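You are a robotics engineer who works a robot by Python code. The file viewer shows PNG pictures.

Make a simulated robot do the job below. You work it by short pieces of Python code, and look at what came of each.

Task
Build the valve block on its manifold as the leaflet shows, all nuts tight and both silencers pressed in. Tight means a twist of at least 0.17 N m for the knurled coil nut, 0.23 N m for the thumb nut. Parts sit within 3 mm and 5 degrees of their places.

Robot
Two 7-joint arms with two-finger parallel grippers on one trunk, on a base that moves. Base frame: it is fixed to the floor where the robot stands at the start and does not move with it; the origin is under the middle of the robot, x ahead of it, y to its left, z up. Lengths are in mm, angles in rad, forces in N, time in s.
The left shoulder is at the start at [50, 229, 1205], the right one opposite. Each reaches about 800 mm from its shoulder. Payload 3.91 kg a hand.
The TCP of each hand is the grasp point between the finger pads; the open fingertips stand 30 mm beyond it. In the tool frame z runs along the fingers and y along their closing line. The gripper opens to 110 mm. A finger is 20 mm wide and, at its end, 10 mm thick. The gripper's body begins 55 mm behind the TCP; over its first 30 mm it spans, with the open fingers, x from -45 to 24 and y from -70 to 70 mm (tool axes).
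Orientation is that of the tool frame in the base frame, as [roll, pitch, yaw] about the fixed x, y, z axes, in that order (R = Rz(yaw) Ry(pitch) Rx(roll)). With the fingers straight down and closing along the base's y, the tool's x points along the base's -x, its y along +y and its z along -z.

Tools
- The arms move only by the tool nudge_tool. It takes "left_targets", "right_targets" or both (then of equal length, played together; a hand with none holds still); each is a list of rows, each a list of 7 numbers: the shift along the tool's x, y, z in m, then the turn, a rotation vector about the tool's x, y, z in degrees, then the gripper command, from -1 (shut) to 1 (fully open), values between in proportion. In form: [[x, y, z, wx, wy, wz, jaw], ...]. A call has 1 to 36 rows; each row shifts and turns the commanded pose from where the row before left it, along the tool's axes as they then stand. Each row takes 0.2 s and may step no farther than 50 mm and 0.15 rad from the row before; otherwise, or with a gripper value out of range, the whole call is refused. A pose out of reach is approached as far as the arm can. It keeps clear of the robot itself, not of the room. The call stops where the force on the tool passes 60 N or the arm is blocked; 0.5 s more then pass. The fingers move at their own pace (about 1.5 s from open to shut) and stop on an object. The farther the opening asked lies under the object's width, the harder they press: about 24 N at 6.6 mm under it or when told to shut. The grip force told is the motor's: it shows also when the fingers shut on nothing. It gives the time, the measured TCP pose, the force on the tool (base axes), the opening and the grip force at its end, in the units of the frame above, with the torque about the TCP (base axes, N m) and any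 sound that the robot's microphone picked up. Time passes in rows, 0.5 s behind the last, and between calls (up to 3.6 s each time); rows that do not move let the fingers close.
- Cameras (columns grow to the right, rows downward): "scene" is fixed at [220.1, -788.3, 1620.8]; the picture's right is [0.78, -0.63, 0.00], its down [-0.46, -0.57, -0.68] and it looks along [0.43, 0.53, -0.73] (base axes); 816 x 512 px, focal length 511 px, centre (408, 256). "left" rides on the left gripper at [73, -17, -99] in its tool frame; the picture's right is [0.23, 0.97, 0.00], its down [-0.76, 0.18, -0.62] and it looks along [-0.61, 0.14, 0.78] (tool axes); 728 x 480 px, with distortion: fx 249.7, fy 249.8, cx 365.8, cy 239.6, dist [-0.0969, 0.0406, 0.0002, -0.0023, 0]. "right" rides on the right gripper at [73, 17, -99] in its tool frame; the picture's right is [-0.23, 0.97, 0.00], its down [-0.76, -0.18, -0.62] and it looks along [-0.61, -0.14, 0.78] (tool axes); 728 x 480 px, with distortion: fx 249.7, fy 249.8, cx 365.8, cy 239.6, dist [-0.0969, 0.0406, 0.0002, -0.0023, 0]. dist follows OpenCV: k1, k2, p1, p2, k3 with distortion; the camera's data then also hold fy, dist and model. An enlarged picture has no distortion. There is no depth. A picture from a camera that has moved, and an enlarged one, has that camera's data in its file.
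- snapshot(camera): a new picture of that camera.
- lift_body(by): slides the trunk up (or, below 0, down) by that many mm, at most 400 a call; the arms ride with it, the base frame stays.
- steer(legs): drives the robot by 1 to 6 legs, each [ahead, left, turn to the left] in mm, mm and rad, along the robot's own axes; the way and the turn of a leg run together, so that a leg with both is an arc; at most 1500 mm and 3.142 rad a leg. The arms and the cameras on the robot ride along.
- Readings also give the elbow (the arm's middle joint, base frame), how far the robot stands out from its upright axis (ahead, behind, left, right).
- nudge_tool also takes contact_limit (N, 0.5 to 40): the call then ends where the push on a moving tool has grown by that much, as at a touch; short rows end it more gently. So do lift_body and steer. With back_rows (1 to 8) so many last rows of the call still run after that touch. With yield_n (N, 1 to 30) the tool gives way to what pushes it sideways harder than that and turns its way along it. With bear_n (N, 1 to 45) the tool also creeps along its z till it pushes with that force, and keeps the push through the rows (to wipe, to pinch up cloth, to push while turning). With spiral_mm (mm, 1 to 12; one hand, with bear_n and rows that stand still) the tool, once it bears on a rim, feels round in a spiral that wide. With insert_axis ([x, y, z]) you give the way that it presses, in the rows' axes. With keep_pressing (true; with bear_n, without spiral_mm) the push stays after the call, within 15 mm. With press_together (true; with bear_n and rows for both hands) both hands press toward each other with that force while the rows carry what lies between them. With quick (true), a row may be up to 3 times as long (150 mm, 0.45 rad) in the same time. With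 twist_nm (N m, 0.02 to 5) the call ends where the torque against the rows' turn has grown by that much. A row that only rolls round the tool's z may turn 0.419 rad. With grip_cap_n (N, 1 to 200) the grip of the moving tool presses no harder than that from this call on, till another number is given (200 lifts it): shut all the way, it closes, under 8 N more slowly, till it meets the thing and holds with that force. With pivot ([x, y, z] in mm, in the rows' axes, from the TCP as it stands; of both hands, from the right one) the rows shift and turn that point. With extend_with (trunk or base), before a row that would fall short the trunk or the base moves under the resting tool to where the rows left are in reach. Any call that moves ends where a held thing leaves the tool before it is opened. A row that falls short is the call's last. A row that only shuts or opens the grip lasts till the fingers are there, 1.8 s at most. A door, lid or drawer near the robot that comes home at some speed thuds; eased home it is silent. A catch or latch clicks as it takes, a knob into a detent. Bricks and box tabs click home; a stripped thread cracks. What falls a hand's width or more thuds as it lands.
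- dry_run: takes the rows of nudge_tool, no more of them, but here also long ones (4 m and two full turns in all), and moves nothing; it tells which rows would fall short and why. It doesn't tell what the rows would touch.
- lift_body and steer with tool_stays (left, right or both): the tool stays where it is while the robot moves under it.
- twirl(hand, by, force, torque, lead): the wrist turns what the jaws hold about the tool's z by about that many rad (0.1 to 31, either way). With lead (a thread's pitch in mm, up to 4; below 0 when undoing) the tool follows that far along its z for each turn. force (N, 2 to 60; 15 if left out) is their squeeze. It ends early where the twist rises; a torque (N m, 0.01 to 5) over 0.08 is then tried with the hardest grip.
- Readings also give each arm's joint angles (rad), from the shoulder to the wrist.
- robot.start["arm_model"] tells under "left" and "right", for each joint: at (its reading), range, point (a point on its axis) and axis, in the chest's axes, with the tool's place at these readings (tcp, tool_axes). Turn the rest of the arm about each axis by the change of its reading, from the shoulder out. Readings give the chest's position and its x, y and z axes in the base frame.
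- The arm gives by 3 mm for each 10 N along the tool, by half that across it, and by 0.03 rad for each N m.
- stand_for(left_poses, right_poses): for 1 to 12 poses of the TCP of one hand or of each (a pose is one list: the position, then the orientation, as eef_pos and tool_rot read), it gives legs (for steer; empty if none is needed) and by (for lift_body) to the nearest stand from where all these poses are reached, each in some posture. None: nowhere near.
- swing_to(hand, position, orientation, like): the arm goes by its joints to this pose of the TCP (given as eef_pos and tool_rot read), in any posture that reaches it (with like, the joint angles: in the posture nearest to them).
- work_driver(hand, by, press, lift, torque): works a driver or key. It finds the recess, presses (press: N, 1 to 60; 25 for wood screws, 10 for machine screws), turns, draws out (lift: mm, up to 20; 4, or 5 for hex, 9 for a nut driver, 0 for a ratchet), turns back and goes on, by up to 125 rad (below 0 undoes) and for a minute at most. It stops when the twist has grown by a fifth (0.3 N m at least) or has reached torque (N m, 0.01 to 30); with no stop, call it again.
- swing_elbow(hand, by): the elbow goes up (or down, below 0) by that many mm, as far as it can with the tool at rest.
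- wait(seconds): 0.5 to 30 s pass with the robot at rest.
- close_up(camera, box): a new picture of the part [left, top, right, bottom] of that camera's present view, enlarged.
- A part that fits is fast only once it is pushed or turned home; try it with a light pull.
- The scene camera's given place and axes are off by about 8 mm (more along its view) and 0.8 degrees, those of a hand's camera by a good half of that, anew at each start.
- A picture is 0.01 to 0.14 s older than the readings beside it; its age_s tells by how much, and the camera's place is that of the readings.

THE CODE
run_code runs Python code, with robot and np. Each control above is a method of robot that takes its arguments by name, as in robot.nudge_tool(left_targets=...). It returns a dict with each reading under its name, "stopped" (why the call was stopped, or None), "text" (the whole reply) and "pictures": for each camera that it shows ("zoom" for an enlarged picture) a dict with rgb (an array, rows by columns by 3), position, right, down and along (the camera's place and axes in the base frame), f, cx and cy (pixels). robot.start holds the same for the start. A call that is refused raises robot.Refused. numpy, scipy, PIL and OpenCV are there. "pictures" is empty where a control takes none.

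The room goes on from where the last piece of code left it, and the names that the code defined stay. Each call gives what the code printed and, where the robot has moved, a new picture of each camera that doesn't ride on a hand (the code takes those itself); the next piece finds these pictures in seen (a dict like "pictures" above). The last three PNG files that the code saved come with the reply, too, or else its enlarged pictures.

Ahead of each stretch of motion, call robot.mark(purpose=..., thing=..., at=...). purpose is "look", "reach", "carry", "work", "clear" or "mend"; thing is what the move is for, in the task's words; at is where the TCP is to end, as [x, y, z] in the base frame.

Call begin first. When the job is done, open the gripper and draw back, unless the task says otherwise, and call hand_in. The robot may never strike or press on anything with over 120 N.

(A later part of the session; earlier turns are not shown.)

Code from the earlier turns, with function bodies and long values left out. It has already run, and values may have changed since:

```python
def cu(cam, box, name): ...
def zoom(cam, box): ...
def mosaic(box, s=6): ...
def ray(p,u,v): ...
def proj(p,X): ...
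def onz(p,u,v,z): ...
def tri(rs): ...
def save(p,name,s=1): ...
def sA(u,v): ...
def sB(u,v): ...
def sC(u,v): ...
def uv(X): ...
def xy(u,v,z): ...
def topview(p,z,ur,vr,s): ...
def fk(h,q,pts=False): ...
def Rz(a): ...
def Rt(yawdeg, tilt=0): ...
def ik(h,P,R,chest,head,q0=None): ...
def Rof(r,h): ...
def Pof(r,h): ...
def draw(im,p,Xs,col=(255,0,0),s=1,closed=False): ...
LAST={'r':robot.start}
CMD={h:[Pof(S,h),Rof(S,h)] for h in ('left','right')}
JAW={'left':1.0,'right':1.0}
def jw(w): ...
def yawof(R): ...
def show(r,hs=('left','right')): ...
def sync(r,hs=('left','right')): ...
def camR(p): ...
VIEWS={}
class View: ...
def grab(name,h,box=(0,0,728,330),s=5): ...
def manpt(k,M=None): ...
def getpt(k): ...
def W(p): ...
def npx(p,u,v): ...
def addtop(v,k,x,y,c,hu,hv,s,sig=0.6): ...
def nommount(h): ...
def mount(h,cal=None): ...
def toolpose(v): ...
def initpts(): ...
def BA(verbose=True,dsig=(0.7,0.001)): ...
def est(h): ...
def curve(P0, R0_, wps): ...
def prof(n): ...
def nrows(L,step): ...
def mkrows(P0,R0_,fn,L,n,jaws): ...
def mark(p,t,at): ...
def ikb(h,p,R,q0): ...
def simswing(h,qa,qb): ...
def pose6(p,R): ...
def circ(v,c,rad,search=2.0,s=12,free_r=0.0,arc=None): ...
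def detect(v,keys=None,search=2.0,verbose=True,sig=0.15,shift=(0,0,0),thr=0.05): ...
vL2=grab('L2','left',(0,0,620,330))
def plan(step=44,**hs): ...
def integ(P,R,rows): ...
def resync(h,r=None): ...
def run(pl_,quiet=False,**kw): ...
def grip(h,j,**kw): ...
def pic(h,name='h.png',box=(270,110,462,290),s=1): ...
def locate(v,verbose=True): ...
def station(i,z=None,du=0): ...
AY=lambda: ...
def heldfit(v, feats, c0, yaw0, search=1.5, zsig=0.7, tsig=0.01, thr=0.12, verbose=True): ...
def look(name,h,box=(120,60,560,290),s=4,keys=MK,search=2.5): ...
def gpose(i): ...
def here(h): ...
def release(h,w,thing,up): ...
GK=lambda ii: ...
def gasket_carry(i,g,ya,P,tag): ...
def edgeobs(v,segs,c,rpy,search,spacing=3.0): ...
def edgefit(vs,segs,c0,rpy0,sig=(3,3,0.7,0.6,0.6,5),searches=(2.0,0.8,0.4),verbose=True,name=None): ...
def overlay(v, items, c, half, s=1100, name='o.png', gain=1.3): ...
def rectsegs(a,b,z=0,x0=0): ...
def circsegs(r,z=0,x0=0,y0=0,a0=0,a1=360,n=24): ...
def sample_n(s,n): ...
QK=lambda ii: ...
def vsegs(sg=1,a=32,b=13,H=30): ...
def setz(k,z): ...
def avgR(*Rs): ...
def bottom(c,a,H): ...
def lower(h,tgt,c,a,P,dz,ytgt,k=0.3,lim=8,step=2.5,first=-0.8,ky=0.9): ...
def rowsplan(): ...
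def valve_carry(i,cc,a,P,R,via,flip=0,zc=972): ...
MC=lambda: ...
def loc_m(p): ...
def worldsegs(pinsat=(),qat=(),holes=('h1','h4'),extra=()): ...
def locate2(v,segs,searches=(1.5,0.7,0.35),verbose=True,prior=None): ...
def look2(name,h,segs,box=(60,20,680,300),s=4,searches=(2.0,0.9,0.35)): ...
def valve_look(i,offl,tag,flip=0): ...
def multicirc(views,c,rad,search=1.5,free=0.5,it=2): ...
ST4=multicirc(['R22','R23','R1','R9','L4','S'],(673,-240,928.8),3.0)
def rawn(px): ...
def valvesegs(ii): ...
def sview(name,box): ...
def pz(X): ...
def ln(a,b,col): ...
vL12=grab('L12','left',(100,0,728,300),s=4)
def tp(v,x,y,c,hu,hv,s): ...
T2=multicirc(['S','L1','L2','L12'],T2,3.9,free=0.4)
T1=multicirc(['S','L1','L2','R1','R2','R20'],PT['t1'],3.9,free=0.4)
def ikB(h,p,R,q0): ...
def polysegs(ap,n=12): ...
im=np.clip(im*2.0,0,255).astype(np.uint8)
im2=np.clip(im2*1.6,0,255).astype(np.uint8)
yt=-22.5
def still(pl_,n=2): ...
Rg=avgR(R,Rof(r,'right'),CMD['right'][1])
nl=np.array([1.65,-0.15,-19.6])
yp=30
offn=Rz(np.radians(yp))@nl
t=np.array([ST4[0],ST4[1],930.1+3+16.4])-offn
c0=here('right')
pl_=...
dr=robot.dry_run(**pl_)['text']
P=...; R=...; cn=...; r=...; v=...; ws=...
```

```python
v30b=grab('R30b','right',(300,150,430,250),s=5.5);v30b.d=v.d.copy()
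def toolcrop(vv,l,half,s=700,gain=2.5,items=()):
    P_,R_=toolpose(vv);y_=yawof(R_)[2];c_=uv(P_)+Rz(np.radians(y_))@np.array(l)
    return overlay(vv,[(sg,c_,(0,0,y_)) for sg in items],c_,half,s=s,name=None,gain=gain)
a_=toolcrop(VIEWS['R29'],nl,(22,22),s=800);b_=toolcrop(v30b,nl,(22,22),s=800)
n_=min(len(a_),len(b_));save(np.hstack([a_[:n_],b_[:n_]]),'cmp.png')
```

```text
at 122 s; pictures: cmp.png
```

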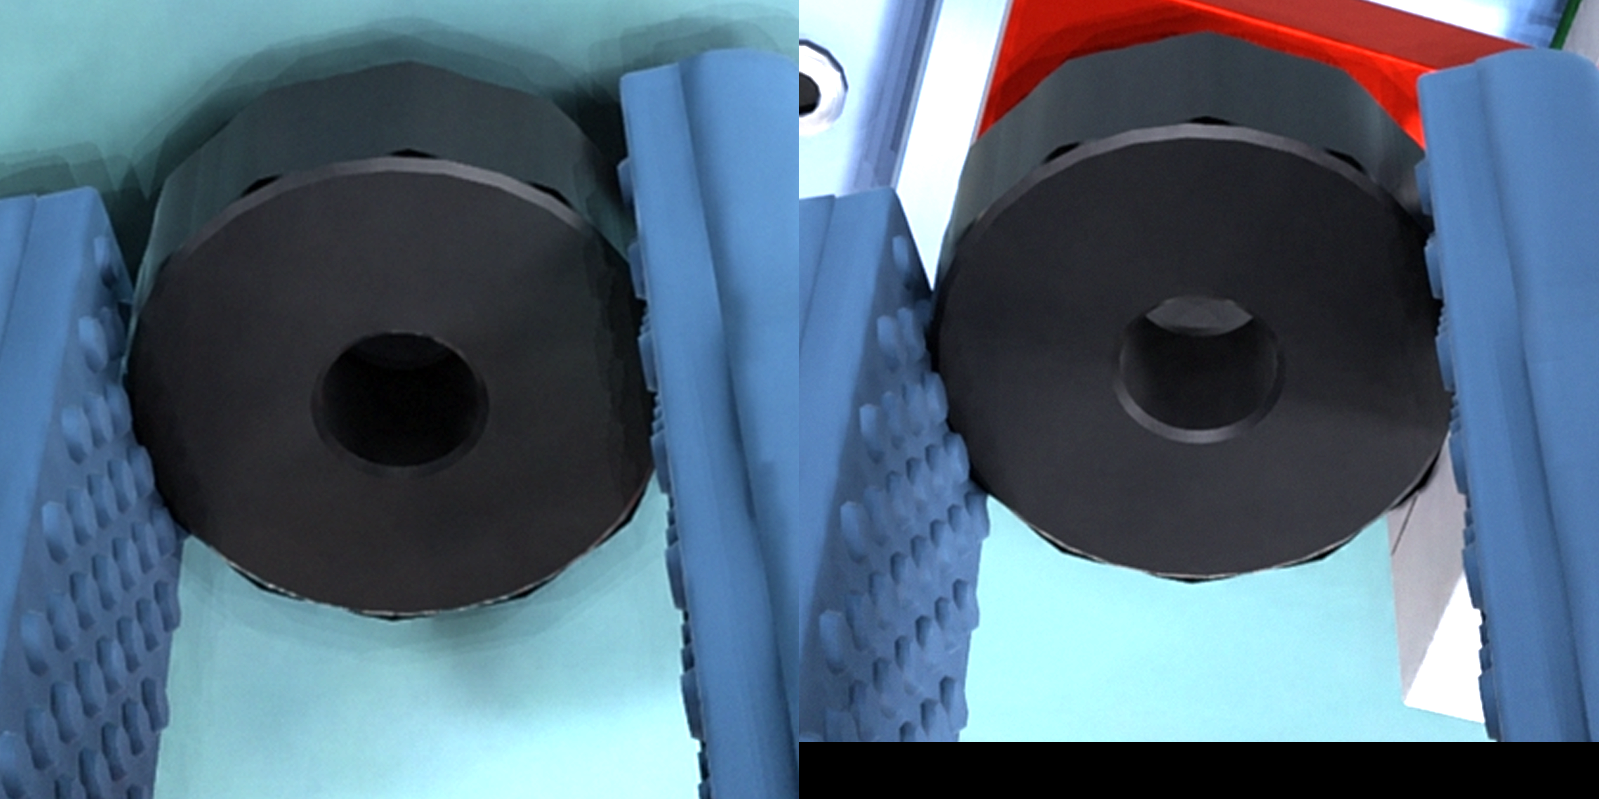

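```python
def img2n(vv,l,half,s,px):
    P_,R_=toolpose(vv);y_=yawof(R_)[2];c_=uv(P_)+Rz(np.radians(y_))@np.array(l)
    n0=vv.n(W(c_));o,R=vv.pose();dep=(W(c_)-o)@R[:,2];hw=np.array(half)/dep;k=s/2/hw[0]
    return np.array(px)/k-hw+n0
def nutsegs(rt=14.5,a=15.0,zc=-0.6,zb=-12.0,rh=4.85):
    r_=a/np.cos(np.pi/12);vx=lambda d,z:(r_*np.cos(np.radians(d)),r_*np.sin(np.radians(d)),z)
    s=circsegs(rt,0,a0=125,a1=235,n=12)+circsegs(rh,0,a0=120,a1=240,n=6)+circsegs(rh-0.5,-0.5,a0=-70,a1=70,n=6)
    s+=[(vx(d,zb),vx(d+30,zb)) for d in (120,150,180,210)]
    s+=circsegs(a,zc,a0=-65,a1=65,n=14)
    return s
def toolfit(vv,segs,l0,sig,searches=(1.0,0.5,0.3),dyaw=0):
    P_,R_=toolpose(vv);y_=yawof(R_)[2];Rm=Rz(np.radians(y_))
    c_,a_=edgefit(vv,segs,uv(P_)+Rm@np.array(l0),(0,0,y_+dyaw),sig=sig,searches=searches)
    l=Rm.T@(c_-uv(P_));print('  in tool',l.round(2),'rp',a_[:2].round(2),'dyaw',round(a_[2]-y_,2));return l,c_,a_
for zb in (-11,-12,-12.5):
    l1,c1,a1=toolfit(VIEWS['R29'],nutsegs(zb=zb),nl,(2,2,.5,.05,.05,3))
l1,c1,a1=toolfit(VIEWS['R29'],nutsegs(),nl,(2,2,2,.05,.05,3))
l2,c2,a2=toolfit(v30b,nutsegs(),nl+[0,0,-3.2],(2,2,2,.05,.05,3))
l3,c3,a3=toolfit(v30b,nutsegs(),nl+[0,0,-3.2],(2,2,2,2,2,3))
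a_=overlay(VIEWS['R29'],[(nutsegs(),c1,a1)],c1,(22,22),s=800,name=None,gain=2.5);b_=overlay(v30b,[(nutsegs(),c2,a2)],c2,(22,22),s=800,name=None,gain=2.5)
n_=min(len(a_),len(b_));save(np.hstack([a_[:n_],b_[:n_]]),'cmp.png')
```

```text
edgefit [855.69 120.11 866.28] [  0.     0.   -22.88] n 42 inl 34 med 0.042
  in tool [  2.08  -0.24 -19.66] rp [0. 0.] dyaw -0.43
edgefit [855.58 120.18 866.51] [  0.     0.   -21.42] n 37 inl 30 med 0.039
  in tool [  1.95  -0.22 -19.43] rp [0. 0.] dyaw 1.03
edgefit [855.57 120.16 866.5 ] [ 0.000e+00  1.000e-02 -2.044e+01] n 40 inl 29 med 0.053
  in tool [  1.95  -0.24 -19.44] rp [0.   0.01] dyaw 2.01
edgefit [854.82 120.79 868.26] [  0.     0.   -22.25] n 36 inl 25 med 0.068
  in tool [  1.02   0.06 -17.68] rp [0. 0.] dyaw 0.2
edgefit [ 673.46 -240.96  945.83] [-0.000e+00 -1.000e-02  2.993e+01] n 41 inl 34 med 0.02
  in tool [  1.99  -0.3  -23.1 ] rp [-0.   -0.01] dyaw 0.0
edgefit [ 674.02 -240.82  945.04] [-0.16 -1.67 27.7 ] n 46 inl 42 med 0.054
  in tool [  2.55  -0.46 -23.89] rp [-0.16 -1.67] dyaw -2.23
at 122 s; pictures: cmp.png
```

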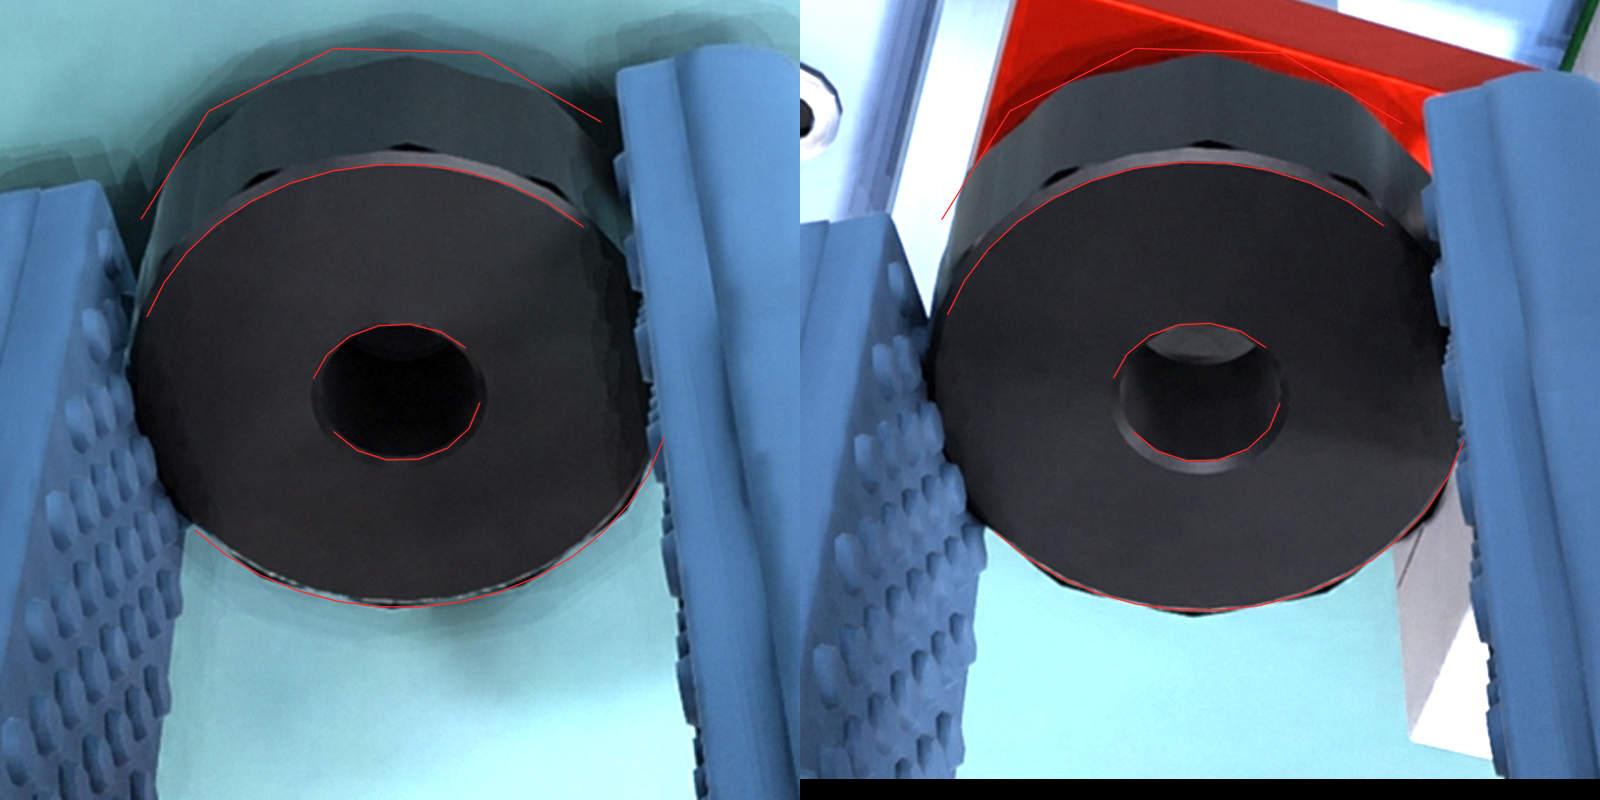

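```python
def nutsegs(rt=14.4,a=15.0,zc=-0.6,zb=-11.4,rh=4.85,rv=15.45):
    vx=lambda d,z:(rv*np.cos(np.radians(d)),rv*np.sin(np.radians(d)),z)
    s=circsegs(rt,0,a0=125,a1=225,n=12)+circsegs(rh,0,a0=120,a1=240,n=6)+circsegs(rh-0.5,-0.5,a0=-70,a1=70,n=6)
    s+=[(vx(d,zb),vx(d+30,zb)) for d in (105,135,165,195)]
    s+=[(vx(d,zc),vx(d+30,zc)) for d in (-75,-45,-15,15)]
    return s
for rt,zb,rv in ((14.5,-11,15.45),(14.4,-10.5,15.45),(14.4,-11,15.3),(14.3,-11,15.3),(14.2,-11,15.3),(14.2,-11.2,15.2)):
    print(rt,zb,rv)
    sg=nutsegs(rt=rt,zb=zb,rv=rv)
    l1,c1,a1=toolfit(VIEWS['R29'],sg,nl,(2,2,2,.05,.05,3))
    l2,c2,a2=toolfit(v30b,sg,nl+[0,0,-3.2],(2,2,2,.05,.05,3))
a_=overlay(VIEWS['R29'],[(sg,c1,a1)],c1,(22,22),s=800,name=None,gain=2.5);b_=overlay(v30b,[(sg,c2,a2)],c2,(22,22),s=800,name=None,gain=2.5)
n_=min(len(a_),len(b_));save(np.hstack([a_[:n_],b_[:n_]]),'cmp.png')
```

```text
14.5 -11 15.45
edgefit [855.38 120.31 867.06] [ 0.000e+00 -1.000e-02 -2.292e+01] n 38 inl 35 med 0.05
  in tool [  1.71  -0.18 -18.88] rp [ 0.   -0.01] dyaw -0.47
edgefit [ 673.1  -241.06  946.55] [-0.000e+00 -1.000e-02  2.953e+01] n 40 inl 40 med 0.022
  in tool [  1.62  -0.21 -22.38] rp [-0.   -0.01] dyaw -0.4
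14.4 -10.5 15.45
edgefit [855.01 120.59 867.65] [  0.    -0.   -23.06] n 37 inl 35 med 0.024
  in tool [  1.27  -0.06 -18.29] rp [ 0. -0.] dyaw -0.6
edgefit [ 672.67 -241.17  947.15] [0.000e+00 1.000e-02 2.951e+01] n 40 inl 39 med 0.021
  in tool [  1.2   -0.09 -21.79] rp [0.   0.01] dyaw -0.43
14.4 -11 15.3
edgefit [854.88 120.66 867.98] [-0.000e+00 -1.000e-02 -2.293e+01] n 38 inl 32 med 0.054
  in tool [  1.13  -0.04 -17.96] rp [-0.   -0.01] dyaw -0.47
edgefit [ 672.49 -241.23  947.56] [-0.000e+00 -1.000e-02  2.947e+01] n 40 inl 40 med 0.021
  in tool [  1.01  -0.05 -21.37] rp [-0.   -0.01] dyaw -0.46
14.3 -11 15.3
edgefit [854.66 120.79 868.27] [-0.000e+00 -1.000e-02 -2.284e+01] n 38 inl 32 med 0.073
  in tool [  0.86  -0.   -17.67] rp [-0.   -0.01] dyaw -0.39
edgefit [ 672.36 -241.27  947.7 ] [-0.000e+00 -1.000e-02  2.954e+01] n 40 inl 39 med 0.038
  in tool [ 8.900e-01 -2.000e-02 -2.123e+01] rp [-0.   -0.01] dyaw -0.39
14.2 -11 15.3
edgefit [854.46 120.93 868.51] [-0.000e+00 -1.000e-02 -2.254e+01] n 38 inl 24 med 0.092
  in tool [  0.63   0.05 -17.43] rp [-0.   -0.01] dyaw -0.09
edgefit [ 672.03 -241.36  948.17] [-0.000e+00 -1.000e-02  2.992e+01] n 40 inl 34 med 0.063
  in tool [  0.55   0.07 -20.76] rp [-0.   -0.01] dyaw -0.01
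14.2 -11.2 15.2
edgefit [854.39 120.96 868.65] [-0.000e+00 -1.000e-02 -2.263e+01] n 37 inl 23 med 0.081
  in tool [  0.55   0.05 -17.29] rp [-0.   -0.01] dyaw -0.18
edgefit [ 671.89 -241.4   948.47] [-0.000e+00 -2.000e-02  2.968e+01] n 40 inl 36 med 0.056
  in tool [  0.41   0.1  -20.46] rp [-0.   -0.02] dyaw -0.25
at 122 s; pictures: cmp.png
```

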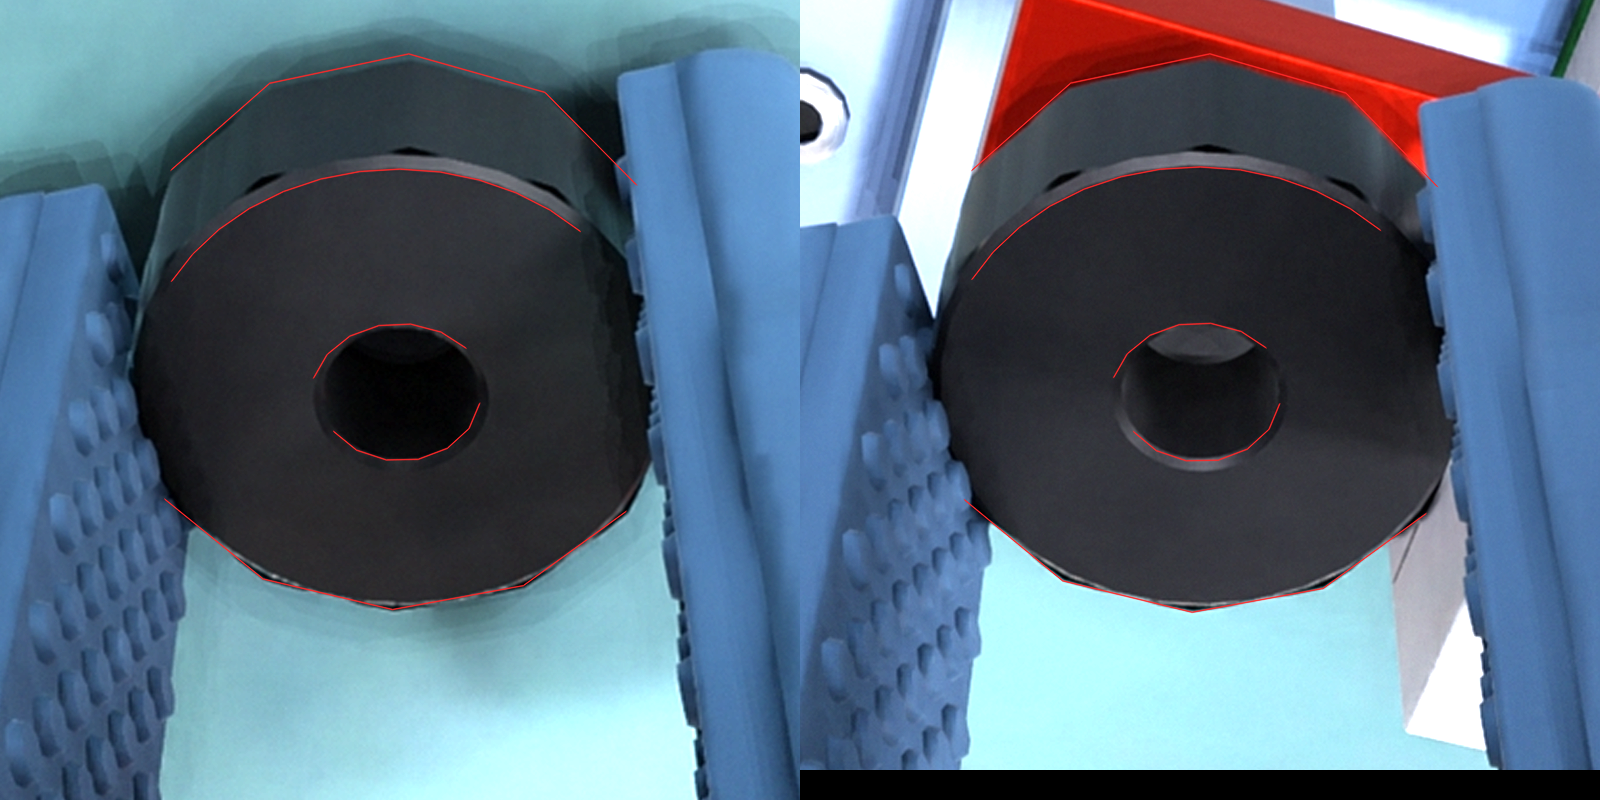

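```python
NS=nutsegs(rt=14.5,zb=-11,rv=15.5)
nl,c,a=toolfit(v30b,NS,nl+[0,0,-3.2],(2,2,2,.05,.05,3))
P,R=toolpose(v30b)
mark('carry','thumb nut',uv(P)-[0,0,3])
r=lower('right',ST4,c,[0,0,0],P,-7,0,k=0.4,lim=4,step=1.2,first=-0.3)
v,P,R=look2('R31','right',ws,box=(120,20,700,300))
nl,c,a=toolfit(v,NS,nl,(2,2,2,.05,.05,3))
print('nut top',c,'vs stud',(c-ST4).round(2))
overlay(v,[(NS,c,a)],c+[0,10,-10],(60,40),s=900,gain=1.6);
```

```text
edgefit [ 673.25 -241.01  946.26] [-0.000e+00 -1.000e-02  2.969e+01] n 40 inl 40 med 0.022
  in tool [  1.78  -0.24 -22.68] rp [-0.   -0.01] dyaw -0.24
shift [-0.44  0.49]
t 123.7 stopped: stopped in row 8 (right hand): the force on the tool changed by as much as was asked; the commanded pose now lies on the row's line, as far along as the tool got
  right uv [ 671.3 -240.8  966. ] rpy [-0.09 -0.17 29.78] w 28.3 g 24.1 F [0.3 0.1 0.8] T [-0.06 -0.03 -0.02] q [ 1.58  1.24 -1.82  2.41 -1.75  1.41 -2.48]
  > right joints allow a turn about the tool's z of: [5.411, -0.524]
  > stopped in row 8 (right hand): the force on the tool changed by as much as was asked; the commanded pose now lies on the row's line, as far along as the tool got
  cmd [ 671.38 -240.75  965.15] [-0.08 -0.12 29.84]
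loc2 R31 n 266 inl 203 med 0.04 d [-0.03 -0.04  0.  ] [ 0.   1.  -0.7] tool [ 671.37 -240.85  964.23] [-6.000e-02 -1.000e-02  2.986e+01] -cmd [-0.   -0.1  -0.92]
edgefit [ 673.12 -240.15  941.37] [-0.000e+00 -1.000e-02  2.933e+01] n 39 inl 38 med 0.019
  in tool [  1.86  -0.27 -22.86] rp [-0.   -0.01] dyaw -0.53
nut top [ 673.1232256  -240.15321414  941.3720672 ] vs stud [ 0.5   0.05 11.31]
at 124 s; pictures: scene, o.png
```

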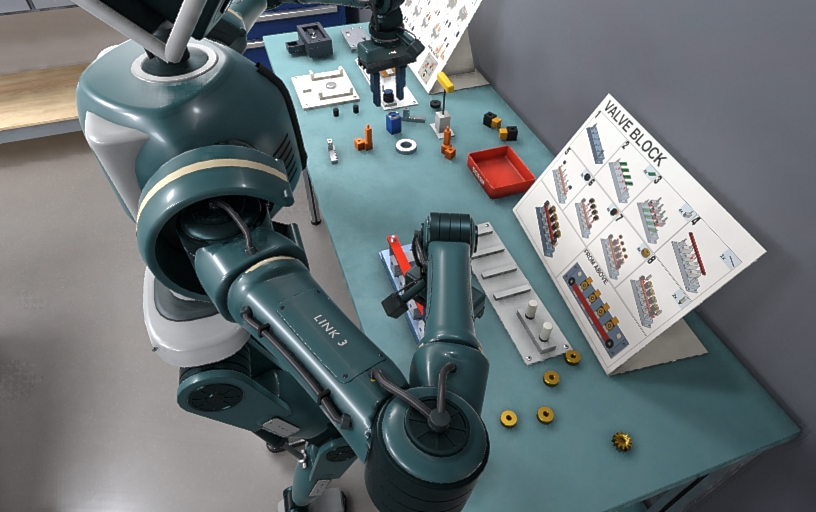

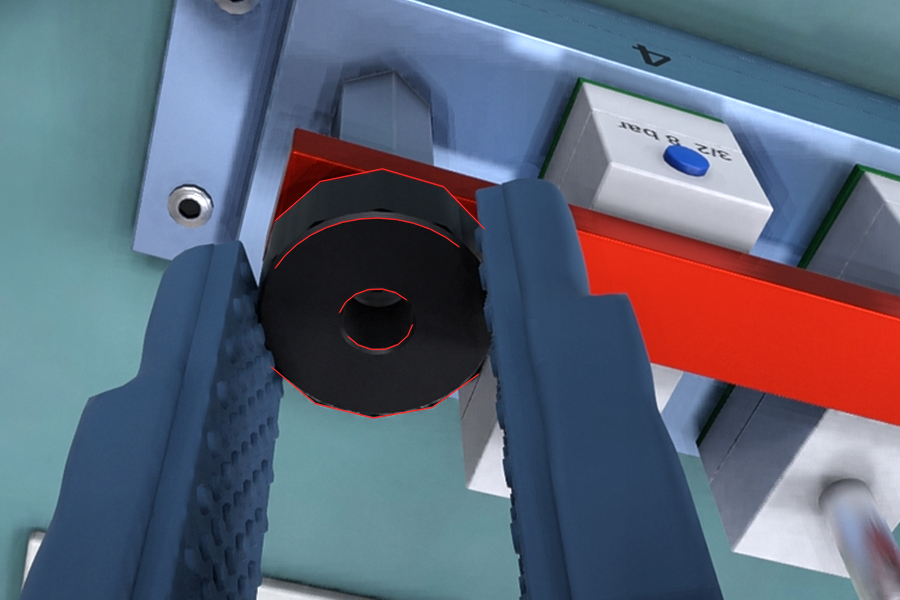

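```python
CMD['right']=[P,R]
z0=c[2]
mark('work','thumb nut',uv(P)-[0,0,1])
piv=[-1.6,-0.2,23.0]
try:
    rows=[[0,0,0,0,0,22.5,-1]]*12
    r=robot.nudge_tool(right_targets=rows,pivot=piv,bear_n=4,twist_nm=0.15)
except robot.Refused as e:
    print('refused',e)
    try:
        r=robot.nudge_tool(right_targets=[[0,0,0,0,0,8.44,-1]]*32,pivot=piv,bear_n=4,twist_nm=0.15)
    except robot.Refused as e: print('refused',e)
LAST['r']=r;show(r,['right']);resync('right')
v,P,R=look2('R32','right',ws,box=(60,0,700,300))
nl,c,a=toolfit(v,NS,nl,(2,2,2,.05,.05,3))
print('nut top',c,'vs stud',(c-ST4).round(2),'advance',z0-c[2])
overlay(v,[(NS,c,a),(ws,MC(),(0,0,AY()))],c+[0,0,-10],(80,55),s=900,gain=1.6);
```

```text
t 126.7 stopped: None
  right uv [ 672.8 -241.6  963.3] rpy [3.0000e-02 0.0000e+00 1.1973e+02] w 28.3 g 24.3 F [ 1.9 -2.3  2.9] T [0.05 0.01 0.03] q [ 1.26  1.25 -1.48  2.4  -1.78  1.51  2.2 ]
  > right joints allow a turn about the tool's z of: [0.698, -5.236]
loc2 R32 n 167 inl 118 med 0.067 d [-0.14 -0.23 -0.36] [0.1 0.5 1.6] tool [ 673.38 -241.65  963.37] [-1.0000e-02 -3.0000e-02  1.1983e+02] -cmd [ 0.12 -0.16 -0.14]
edgefit [ 672.67 -239.92  940.57] [-0.0000e+00 -2.0000e-02  1.1987e+02] n 40 inl 39 med 0.049
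  in tool [  1.85  -0.25 -22.81] rp [-0.   -0.02] dyaw 0.03
nut top [ 672.67409571 -239.91812158  940.56683647] vs stud [ 0.05  0.29 10.51] advance 0.8052307377399757
at 127 s; pictures: scene, o.png
```

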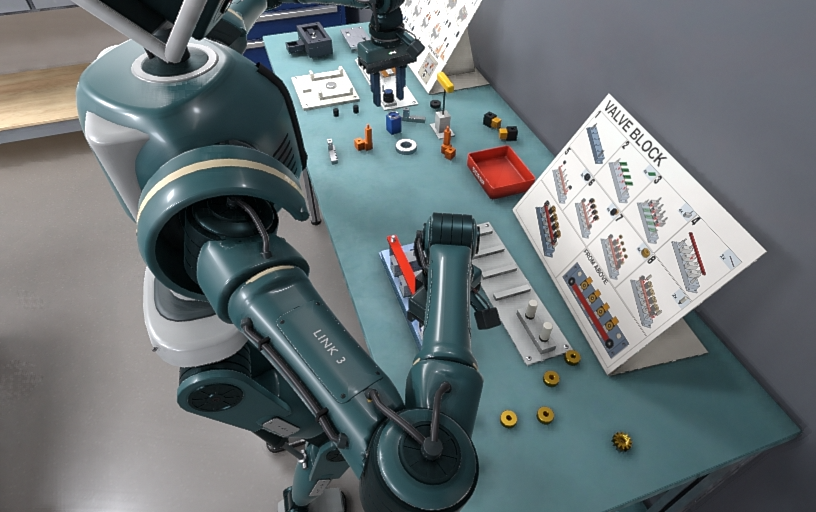

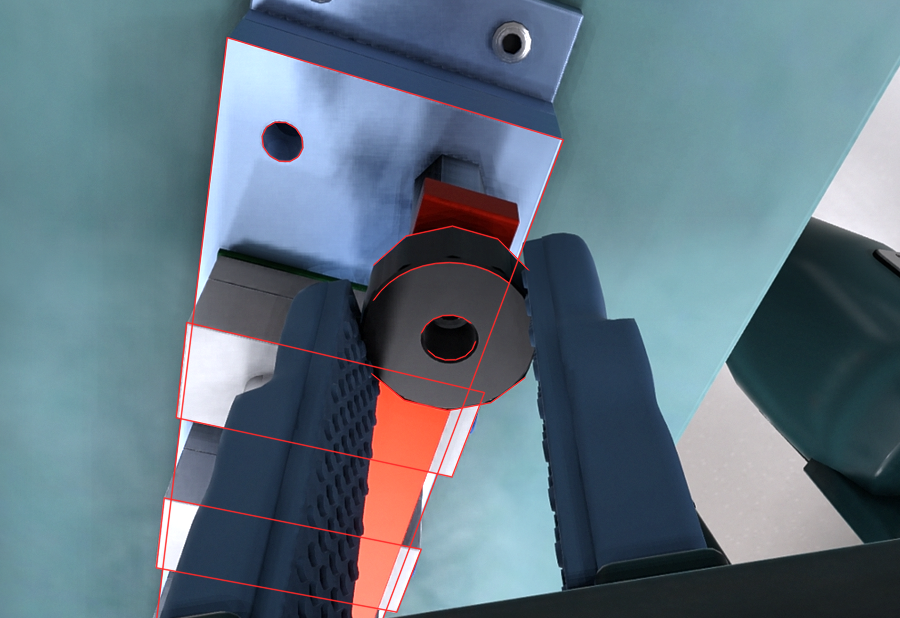

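```python
def turnback(h,tgt,deg,w):
    P0,R0_=CMD[h];n=int(np.ceil(abs(deg)/22.5));rows=[];Pc=P0;Rc=R0_
    for k in range(n):
        Pn=P0+(W(tgt)-P0)*min(1,(k+1)/max(1,n-2))
        rows.append([float(x) for x in Rc.T@(Pn-Pc)/1000]+[0,0,float(deg/n),jw(w)])
        Rc=Rc@Rz(np.radians(deg/n));Pc=Pn
    return {h+'_targets':rows}
CMD['right']=[P,R]
grip('right',jw(38),quiet=True)
t=np.array([ST4[0],ST4[1],c[2]+20.3])
r=run(turnback('right',t,-240,38))
v,P,R=look2('R33','right',ws,box=(60,0,700,300))
print('tool-stud',(uv(P)-ST4).round(2))
if np.linalg.norm((uv(P)-ST4)[:2])<0.8:
    r=robot.twirl(hand='right',by=31,force=15,torque=0.32,lead=1.25);LAST['r']=r;show(r,['right']);resync('right');JAW['right']=jw(r['right_width'])
    v,P,R=look2('R34','right',ws,box=(60,0,700,300))
    print(circ(v,[ST4[0],ST4[1],936.5],4.85,1.5))
overlay(v,[(ws,MC(),(0,0,AY()))],ST4+[0,0,0],(70,50),s=900,gain=1.6);
```

```text
t 129.9 stopped: None
  right uv [ 671.3 -239.7  958.7] rpy [ 0.03 -0.11  0.09] w 38.1 g 0.1 F [-0.3 -0.9 -0.5] T [-0.03 -0.    0.03] q [ 1.36  1.24 -1.61  2.4  -1.8   1.46 -1.97]
  > right joints allow a turn about the tool's z of: [4.887, -1.047]
  cmd [ 672.63 -240.21  960.87] [ 0.03  0.01 -0.17]
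loc2 R33 n 277 inl 227 med 0.052 d [ 1.46  0.69 -0.44] [ 0.3 -1.5  0.4] tool [ 671.56 -239.53  959.02] [ 0.05 -0.21  0.05] -cmd [-1.07  0.67 -1.85]
tool-stud [-1.07  0.67 28.96]
at 130 s; pictures: scene, o.png
```

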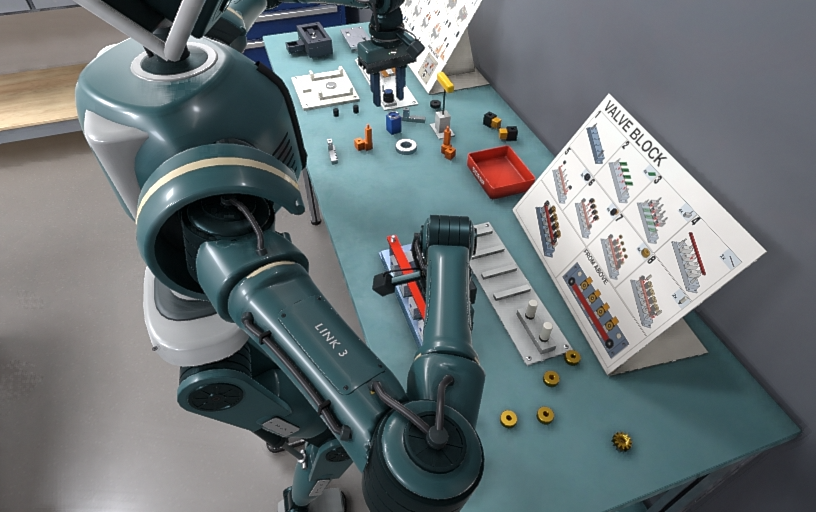

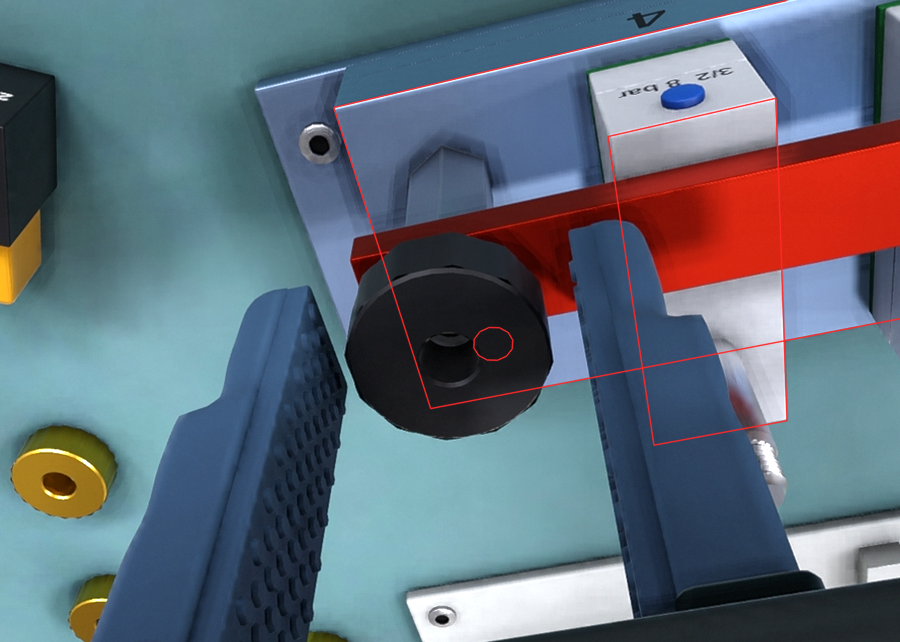

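```python
CMD['right']=[P,R]
t=np.array([ST4[0]-0.15,ST4[1]+0.1,uv(P)[2]+0.3])
r=run(plan(step=1,right=dict(wps=[(t,Rt(0))])),quiet=True)
v,P,R=look2('R33b','right',ws,box=(150,0,640,300))
print('tool-stud',(uv(P)-ST4).round(2))
if np.linalg.norm((uv(P)-ST4)[:2])<0.8:
    r=robot.twirl(hand='right',by=31,force=15,torque=0.32,lead=1.25);LAST['r']=r;show(r,['right']);resync('right');JAW['right']=jw(r['right_width'])
    v,P,R=look2('R34','right',ws,box=(60,0,700,300))
    print(circ(v,[ST4[0],ST4[1],936.5],4.85,1.5))
overlay(v,[(ws,MC(),(0,0,AY()))],ST4+[0,0,0],(70,50),s=900,gain=1.6);
```

```text
loc2 R33b n 233 inl 196 med 0.056 d [ 0.84 -1.12  0.3 ] [-0.8 -0.5  1.2] tool [ 672.52 -239.72  958.85] [ 0.01 -0.12 -0.22] -cmd [ 0.04  0.39 -0.47]
tool-stud [-0.11  0.49 28.79]
t 189.2 stopped: None
  right uv [ 672.7 -240.7  955.5] rpy [ -0.38  -0.4  100.19] w 44.7 g 0.0 F [-0.1  0.5  0.5] T [-0.    0.01 -0.02] q [ 0.51  1.09 -0.68  2.4  -1.94  1.79  2.45]
  > fingers rolled: 20.246
  > strokes: 7
loc2 R34 n 159 inl 120 med 0.071 d [-0.15  0.56 -1.1 ] [-0.6  0.9  3.1] tool [ 672.34 -239.85  954.57] [ -0.31  -0.37 100.35] -cmd [-0.42  0.66 -1.05]
(array([ 672.69561515, -239.93874174,  936.5       ]), np.float64(4.866296649094154), 0.831560022556308, 1.4801400042766857)
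at 189 s; pictures: scene, o.png
```

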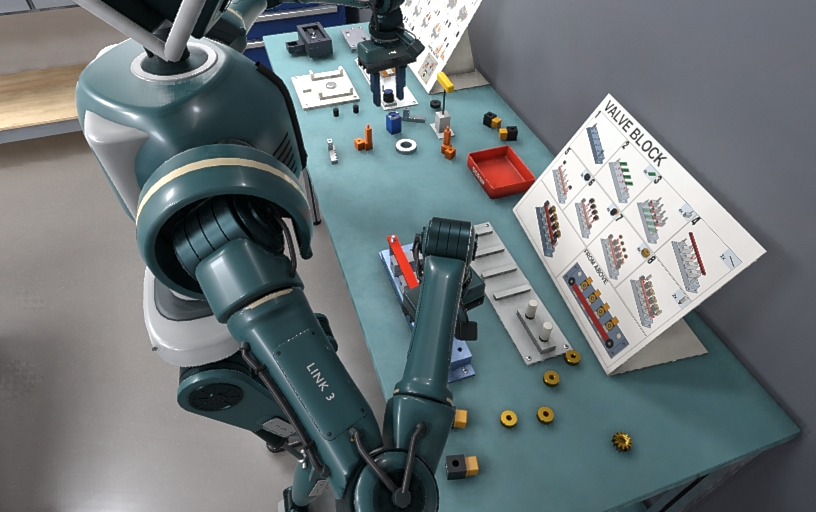

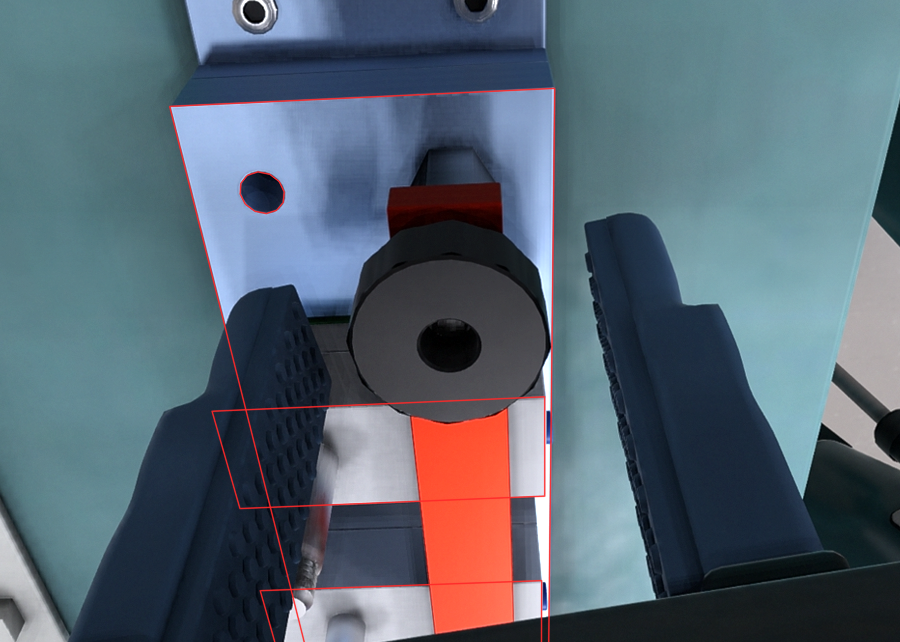

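```python
print(r['text']);print(r.keys())
def axis_height(v,ax,z0,rad,**kw):
    res=circ(v,[ax[0],ax[1],z0],rad,2.0,**kw);o,_=v.pose();o=uv(o);d=res[0]-o
    s=((ax[:2]-o[:2])@d[:2])/(d[:2]@d[:2]);X=o+s*d
    return X[2].round(2),(X-ax)[:2].round(2),round(res[1]*s,2),round(res[2],2)
print(axis_height(v,ST4,936.5,4.85),axis_height(v,ST4,936.5,14.5))
print(axis_height(VIEWS['R33'],ST4,941,4.85),axis_height(VIEWS['R33'],ST4,941,14.5))
```

```text
time: 189.2
left_eef_pos: [816.1, 29.3, 1058.7]
left_tool_rot: [-3.139, -0.005, -1.734]
left_ft_force: [0.1, 0.5, -0.4]
left_mean force: [-0.1, 0.27, -0.02]
left_wrist_torque: [-0.03, 0.0, 0.0]
left_width: 43.6
left_grip_force: 0.1
left_joint angles: [1.56, 1.19, -1.433, 2.073, -1.511, 1.682, -0.504]
left_elbow: [697.5, 302.1, 1209.6]
right_eef_pos: [553.0, -452.4, 955.5]
right_tool_rot: [-3.135, 0.007, -1.735]
right_ft_force: [0.1, 0.5, 0.5]
right_mean force: [-0.05, 0.17, -0.1]
right_wrist_torque: [0.0, 0.01, -0.02]
right_width: 44.7
right_grip_force: 0.0
right_joint angles: [0.513, 1.089, -0.682, 2.395, -1.941, 1.787, 2.449]
right_elbow: [318.2, -630.7, 1085.6]
trunk travel left (down, up): [-433.0, 70.0]
robot x, y, heading: [351.4, -116.2, -0.342]
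stands out: [447.0, 295.0, 574.0, 567.0]
chest position: [352.0, -115.1, 1211.3]
chest axes: [[0.9418, -0.3361, 0.0], [0.3361, 0.9418, 0.0], [0.0, 0.0, 1.0]]
fingers rolled: 20.246
strokes: 7
dict_keys(['stopped', 'text', 'time', 'left_eef_pos', 'left_tool_rot', 'left_ft_force', 'left_mean force', 'left_wrist_torque', 'left_width', 'left_grip_force', 'left_joint angles', 'left_elbow', 'right_eef_pos', 'right_tool_rot', 'right_ft_force', 'right_mean force', 'right_wrist_torque', 'right_width', 'right_grip_force', 'right_joint angles', 'right_elbow', 'trunk travel left (down, up)', 'robot x, y, heading', 'stands out', 'chest position', 'chest axes', 'fingers rolled', 'strokes', 'pictures'])
(np.float64(936.91), array([ 0.05, -0.  ]), np.float64(4.85), 0.83) (np.float64(937.03), array([ 0.03, -0.  ]), np.float64(14.49), 0.98)
(np.float64(941.09), array([0., 0.]), np.float64(4.79), 0.13) (np.float64(941.3), array([-0.  , -0.01]), np.float64(14.6), 0.2)
at 189 s; pictures: none, as the robot has not moved
```

```python
r=robot.twirl(hand='right',by=12,force=15,torque=0.32,lead=1.25);LAST['r']=r;show(r,['right']);resync('right');JAW['right']=jw(r['right_width'])
v,P,R=look2('R35','right',ws,box=(60,0,700,300))
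print(axis_height(v,ST4,936.5,4.85),axis_height(v,ST4,936.5,14.5))
overlay(v,[],ST4+[0,0,0],(70,50),s=700,gain=1.6);
```

```text
t 222.0 stopped: the twist at the wrist rose to the torque asked for
  right uv [ 672.4 -240.7  954.4] rpy [   0.21    0.29 -107.75] w 44.3 g 0.1 F [-0.5  0.  -0.1] T [-0.02  0.02 -0.03] q [ 0.66  1.16 -0.86  2.4  -1.91  1.7  -0.17]
  > fingers rolled: 3.56
  > strokes: 4
  > stopped: the twist at the wrist rose to the torque asked for
loc2 R35 n 130 inl 103 med 0.046 d [ 0.41 -0.65 -0.74] [ 0.6 -0.3  1. ] tool [ 672.66 -241.19  953.5 ] [   0.23    0.39 -107.59] -cmd [ 0.37 -0.56 -0.85]
(np.float64(936.99), array([ 0.13, -0.08]), np.float64(4.75), 0.15) (np.float64(937.15), array([ 0.16, -0.1 ]), np.float64(14.58), 0.17)
at 222 s; pictures: scene, o.png
```

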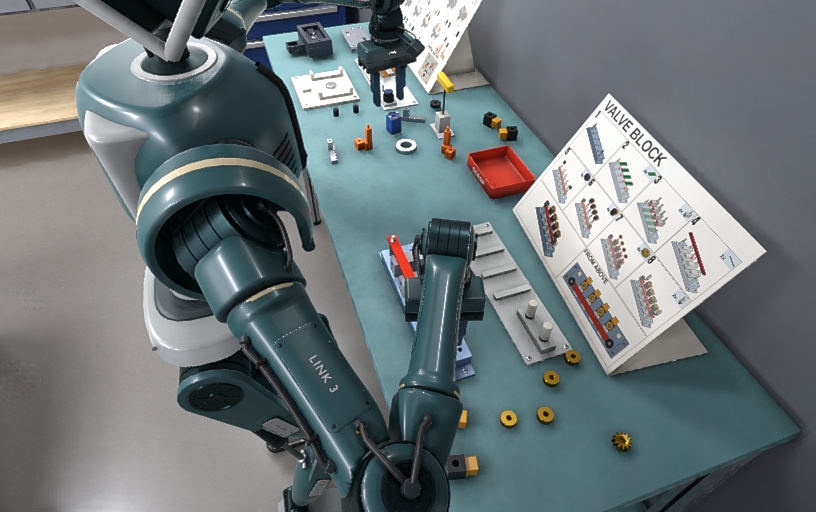

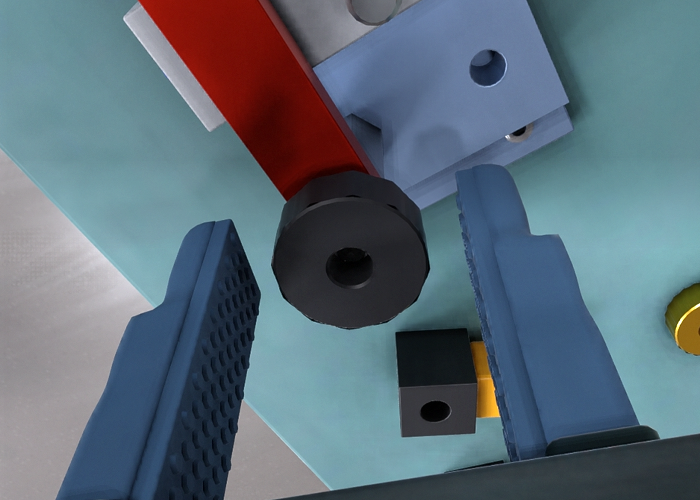

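```python
CMD['right']=[(P+CMD['right'][0])/2,avgR(R,CMD['right'][1])]
c0=here('right')
pl_=plan(step=40,right=dict(wps=[(c0+[0,0,40],Rt(-105)),((714,-322,1035),Rt(-7))],jaw=jw(40),at=0.3))
dr=robot.dry_run(**pl_)['text'];print(len(pl_['right_targets']),dr)
if 'every' in dr:
    mark('clear','thumb nut',(714,-322,1035))
    r=run(pl_)
    bx,by,bh=r['robot x, y, heading']
    tg=xy(425,100,0)[:2]-np.array([bx,by]);tg=Rz(-bh)[:2,:2]@tg;w=np.radians(-20)
    Vm=np.array([[np.sin(w)/w,-(1-np.cos(w))/w],[(1-np.cos(w))/w,np.sin(w)/w]])
    al=np.linalg.solve(Vm,tg);print(al)
    mark('reach','thumb nut',(891,239,1058))
    r=robot.steer(legs=[[float(al[0]),float(al[1]),float(w)]]);LAST['r']=r;show(r)
    print(r['robot x, y, heading'],uv(np.array(r['chest position'])))
    resync('left');resync('right')
```

```text
18 every row is in reach
t 226.1 stopped: None
  right uv [ 713.3 -321.8 1035.5] rpy [-0.15  0.06 -7.13] w 40.2 g 0.1 F [-0.3 -0.4  0.6] T [0.01 0.03 0.  ] q [ 0.87  1.34 -0.73  2.21 -1.6   1.79 -2.22]
  > right joints allow a turn about the tool's z of: [5.236, -0.698]
  cmd [ 714. -322. 1035.] [ 0.  0. -7.]
[ 38.44523355 100.2503487 ]
t 231.1 stopped: stopped in leg 1: the robot was blocked (the scanner: something stands in the base's way); the commanded pose is now the measured one
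  left uv [ 866.7  257.3 1058.9] rpy [ 0.15  0.29 84.03] w 43.6 g 0.1 F [0.1 1.5 0.1] T [0. 0. 0.] q [ 1.57  1.19 -1.42  2.07 -1.5   1.7  -0.5 ]
  right uv [ 650.  -328.2 1035.3] rpy [ -0.09   0.06 -23.29] w 40.2 g 0.1 F [-0.3 -1.3 -0.6] T [ 0.03 -0.03 -0.01] q [ 0.87  1.34 -0.73  2.21 -1.6   1.79 -2.22]
  > stops so far: 1
  > stopped in leg 1: the robot was blocked (the scanner: something stands in the base's way); the commanded pose is now the measured one
[421.0, -58.6, -0.625] [ 414.77061367   86.33810305 1203.2       ]
at 231 s; pictures: scene
```

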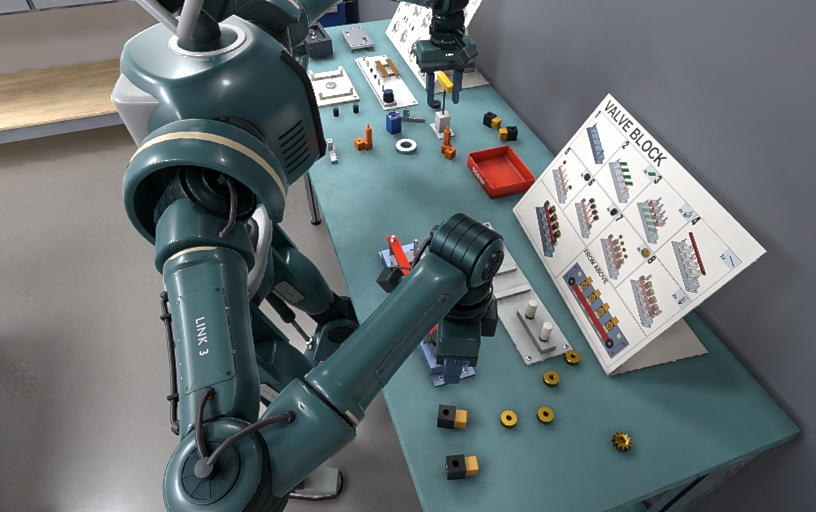

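```python
chest=np.array(r['chest position']);head=r['robot x, y, heading'][2]
best=[]
for y_ in range(0,30,3):
    sg=polysegs(15.0)
    e=0
    for vv in (vL12,vL2):
        L_,N,m,dep,_=edgeobs(vv,sg,T2-[0,0,0.6],(0,0,y_),1.2,spacing=1.5)
        d=((vv.n(W(T2-[0,0,0.6]+L_@Rz(np.radians(y_)).T))-N)*m).sum(1)*dep
    best.append(y_)
save(np.hstack([np.clip(vv.top(T2,20,20,15)*1.8,0,255).astype(np.uint8) for vv in (vL12,vL2)]),'t2.png')
t=T2+[0,0,34];c0=here('left');yt=15
pl_=still(plan(step=38,left=dict(wps=[((915,400,1075),Rt(50)),(t+[-3,0,140],Rt(yt+2)),(t+[0,0,60],Rt(yt)),(t,Rt(yt))],jaw=jw(44))))
dr=robot.dry_run(**pl_)['text'];print(len(pl_['left_targets']),dr)
fn,L_=curve(*CMD['left'],[((915,400,1075),Rt(50)),(t+[-3,0,140],Rt(yt+2)),(t+[0,0,60],Rt(yt)),(t,Rt(yt))])
print(np.round(fn(np.linspace(0,L_,14))*[1,1,1,57.3,57.3,57.3]))
```

```text
19 every row is in reach
[[ 867.  257. 1059.    0.    0.   84.]
 [ 877.  288. 1067.    0.    0.   77.]
 [ 887.  318. 1071.    0.    0.   70.]
 [ 897.  348. 1074.    0.    0.   63.]
 [ 907.  377. 1075.    0.    0.   56.]
 [ 917.  406. 1075.    0.    0.   49.]
 [ 926.  434. 1073.    0.    0.   41.]
 [ 935.  462. 1069.    0.    0.   34.]
 [ 944.  490. 1062.    0.    0.   27.]
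 [ 954.  515. 1051.    0.    0.   20.]
 [ 959.  524. 1019.    0.    0.   16.]
 [ 961.  524.  979.    0.    0.   15.]
 [ 961.  524.  939.    0.    0.   15.]
 [ 961.  524.  900.    0.    0.   15.]]
at 231 s; pictures: scene, t2.png
```

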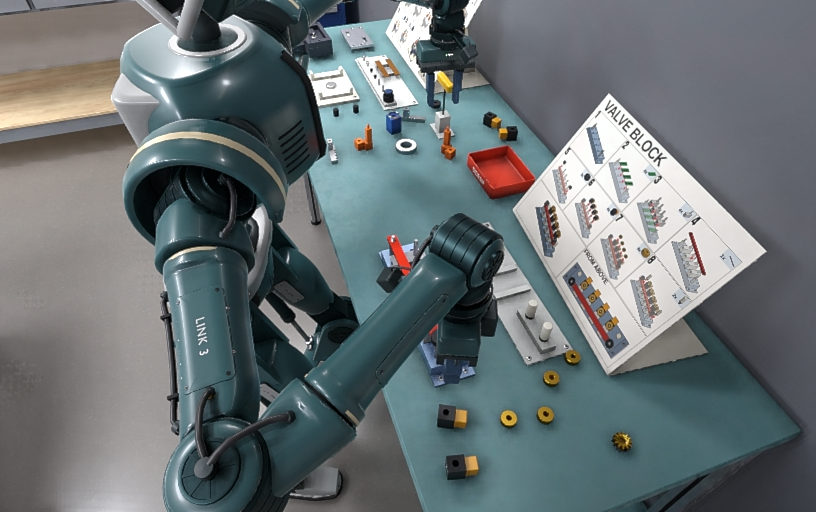

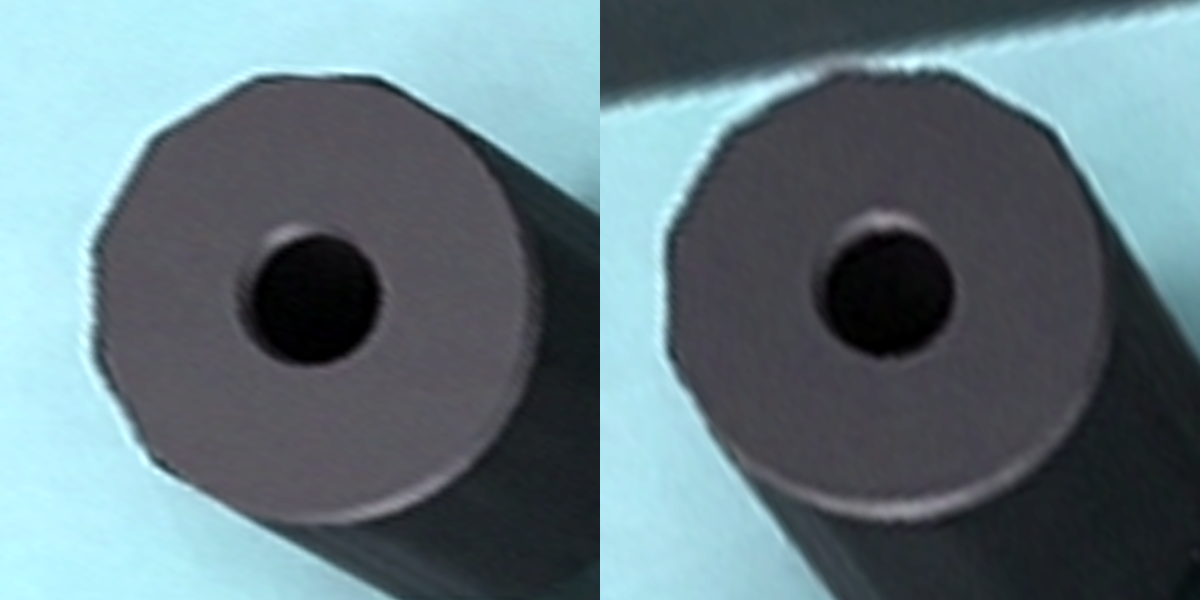

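```python
t=T2+[0,0,19.0];yt=-0.5
pl_=still(plan(step=36,left=dict(wps=[((915,400,1075),Rt(42)),(t+[-3,0,155],Rt(yt+2)),(t+[0,0,70],Rt(yt)),(t,Rt(yt))],jaw=jw(46))))
dr=robot.dry_run(**pl_)['text'];print(len(pl_['left_targets']),dr)
if 'every' in dr:
    mark('reach','thumb nut',t)
    r=run(pl_)
    v=grab('L13','left',(280,140,450,260),s=4.2);P,R=toolpose(v)
    NSL=nutsegs(rt=14.45,zb=-10.8,rv=15.45)
    NSL=[((p[0],-p[1],p[2]),(q[0],-q[1],q[2])) for p,q in NSL]
    l0=Rz(-np.radians(yt))@(T2-uv(P));print(l0)
    nl,c,a=toolfit(v,NSL,l0,(3,3,2,.05,.05,3),searches=(2.5,1.2,0.5,0.3))
    overlay(v,[(NSL,c,a)],c,(36,26),s=900,gain=1.6)
```

```text
23 every row is in reach
t 236.0 stopped: None
  left uv [961.4 525.1 885.7] rpy [ 0.03  0.   -0.26] w 45.8 g 0.1 F [-0.  -0.2 -0.9] T [-0.03 -0.03  0.01] q [ 1.25  1.38 -1.61  1.3  -1.53  1.22 -2.95]
  > left joints allow a turn about the tool's z of: [0.0, -5.934]
  > stops so far: 1
  cmd [960.72 523.62 884.82] [ 0.   0.  -0.5]
[  0.68709079  -1.48833421 -19.90115378]
edgefit [957.48 522.87 869.47] [ 0.   -0.    0.84] n 35 inl 29 med 0.043
  in tool [ -2.55  -2.25 -16.24] rp [ 0. -0.] dyaw 1.21
at 236 s; pictures: scene, o.png
```

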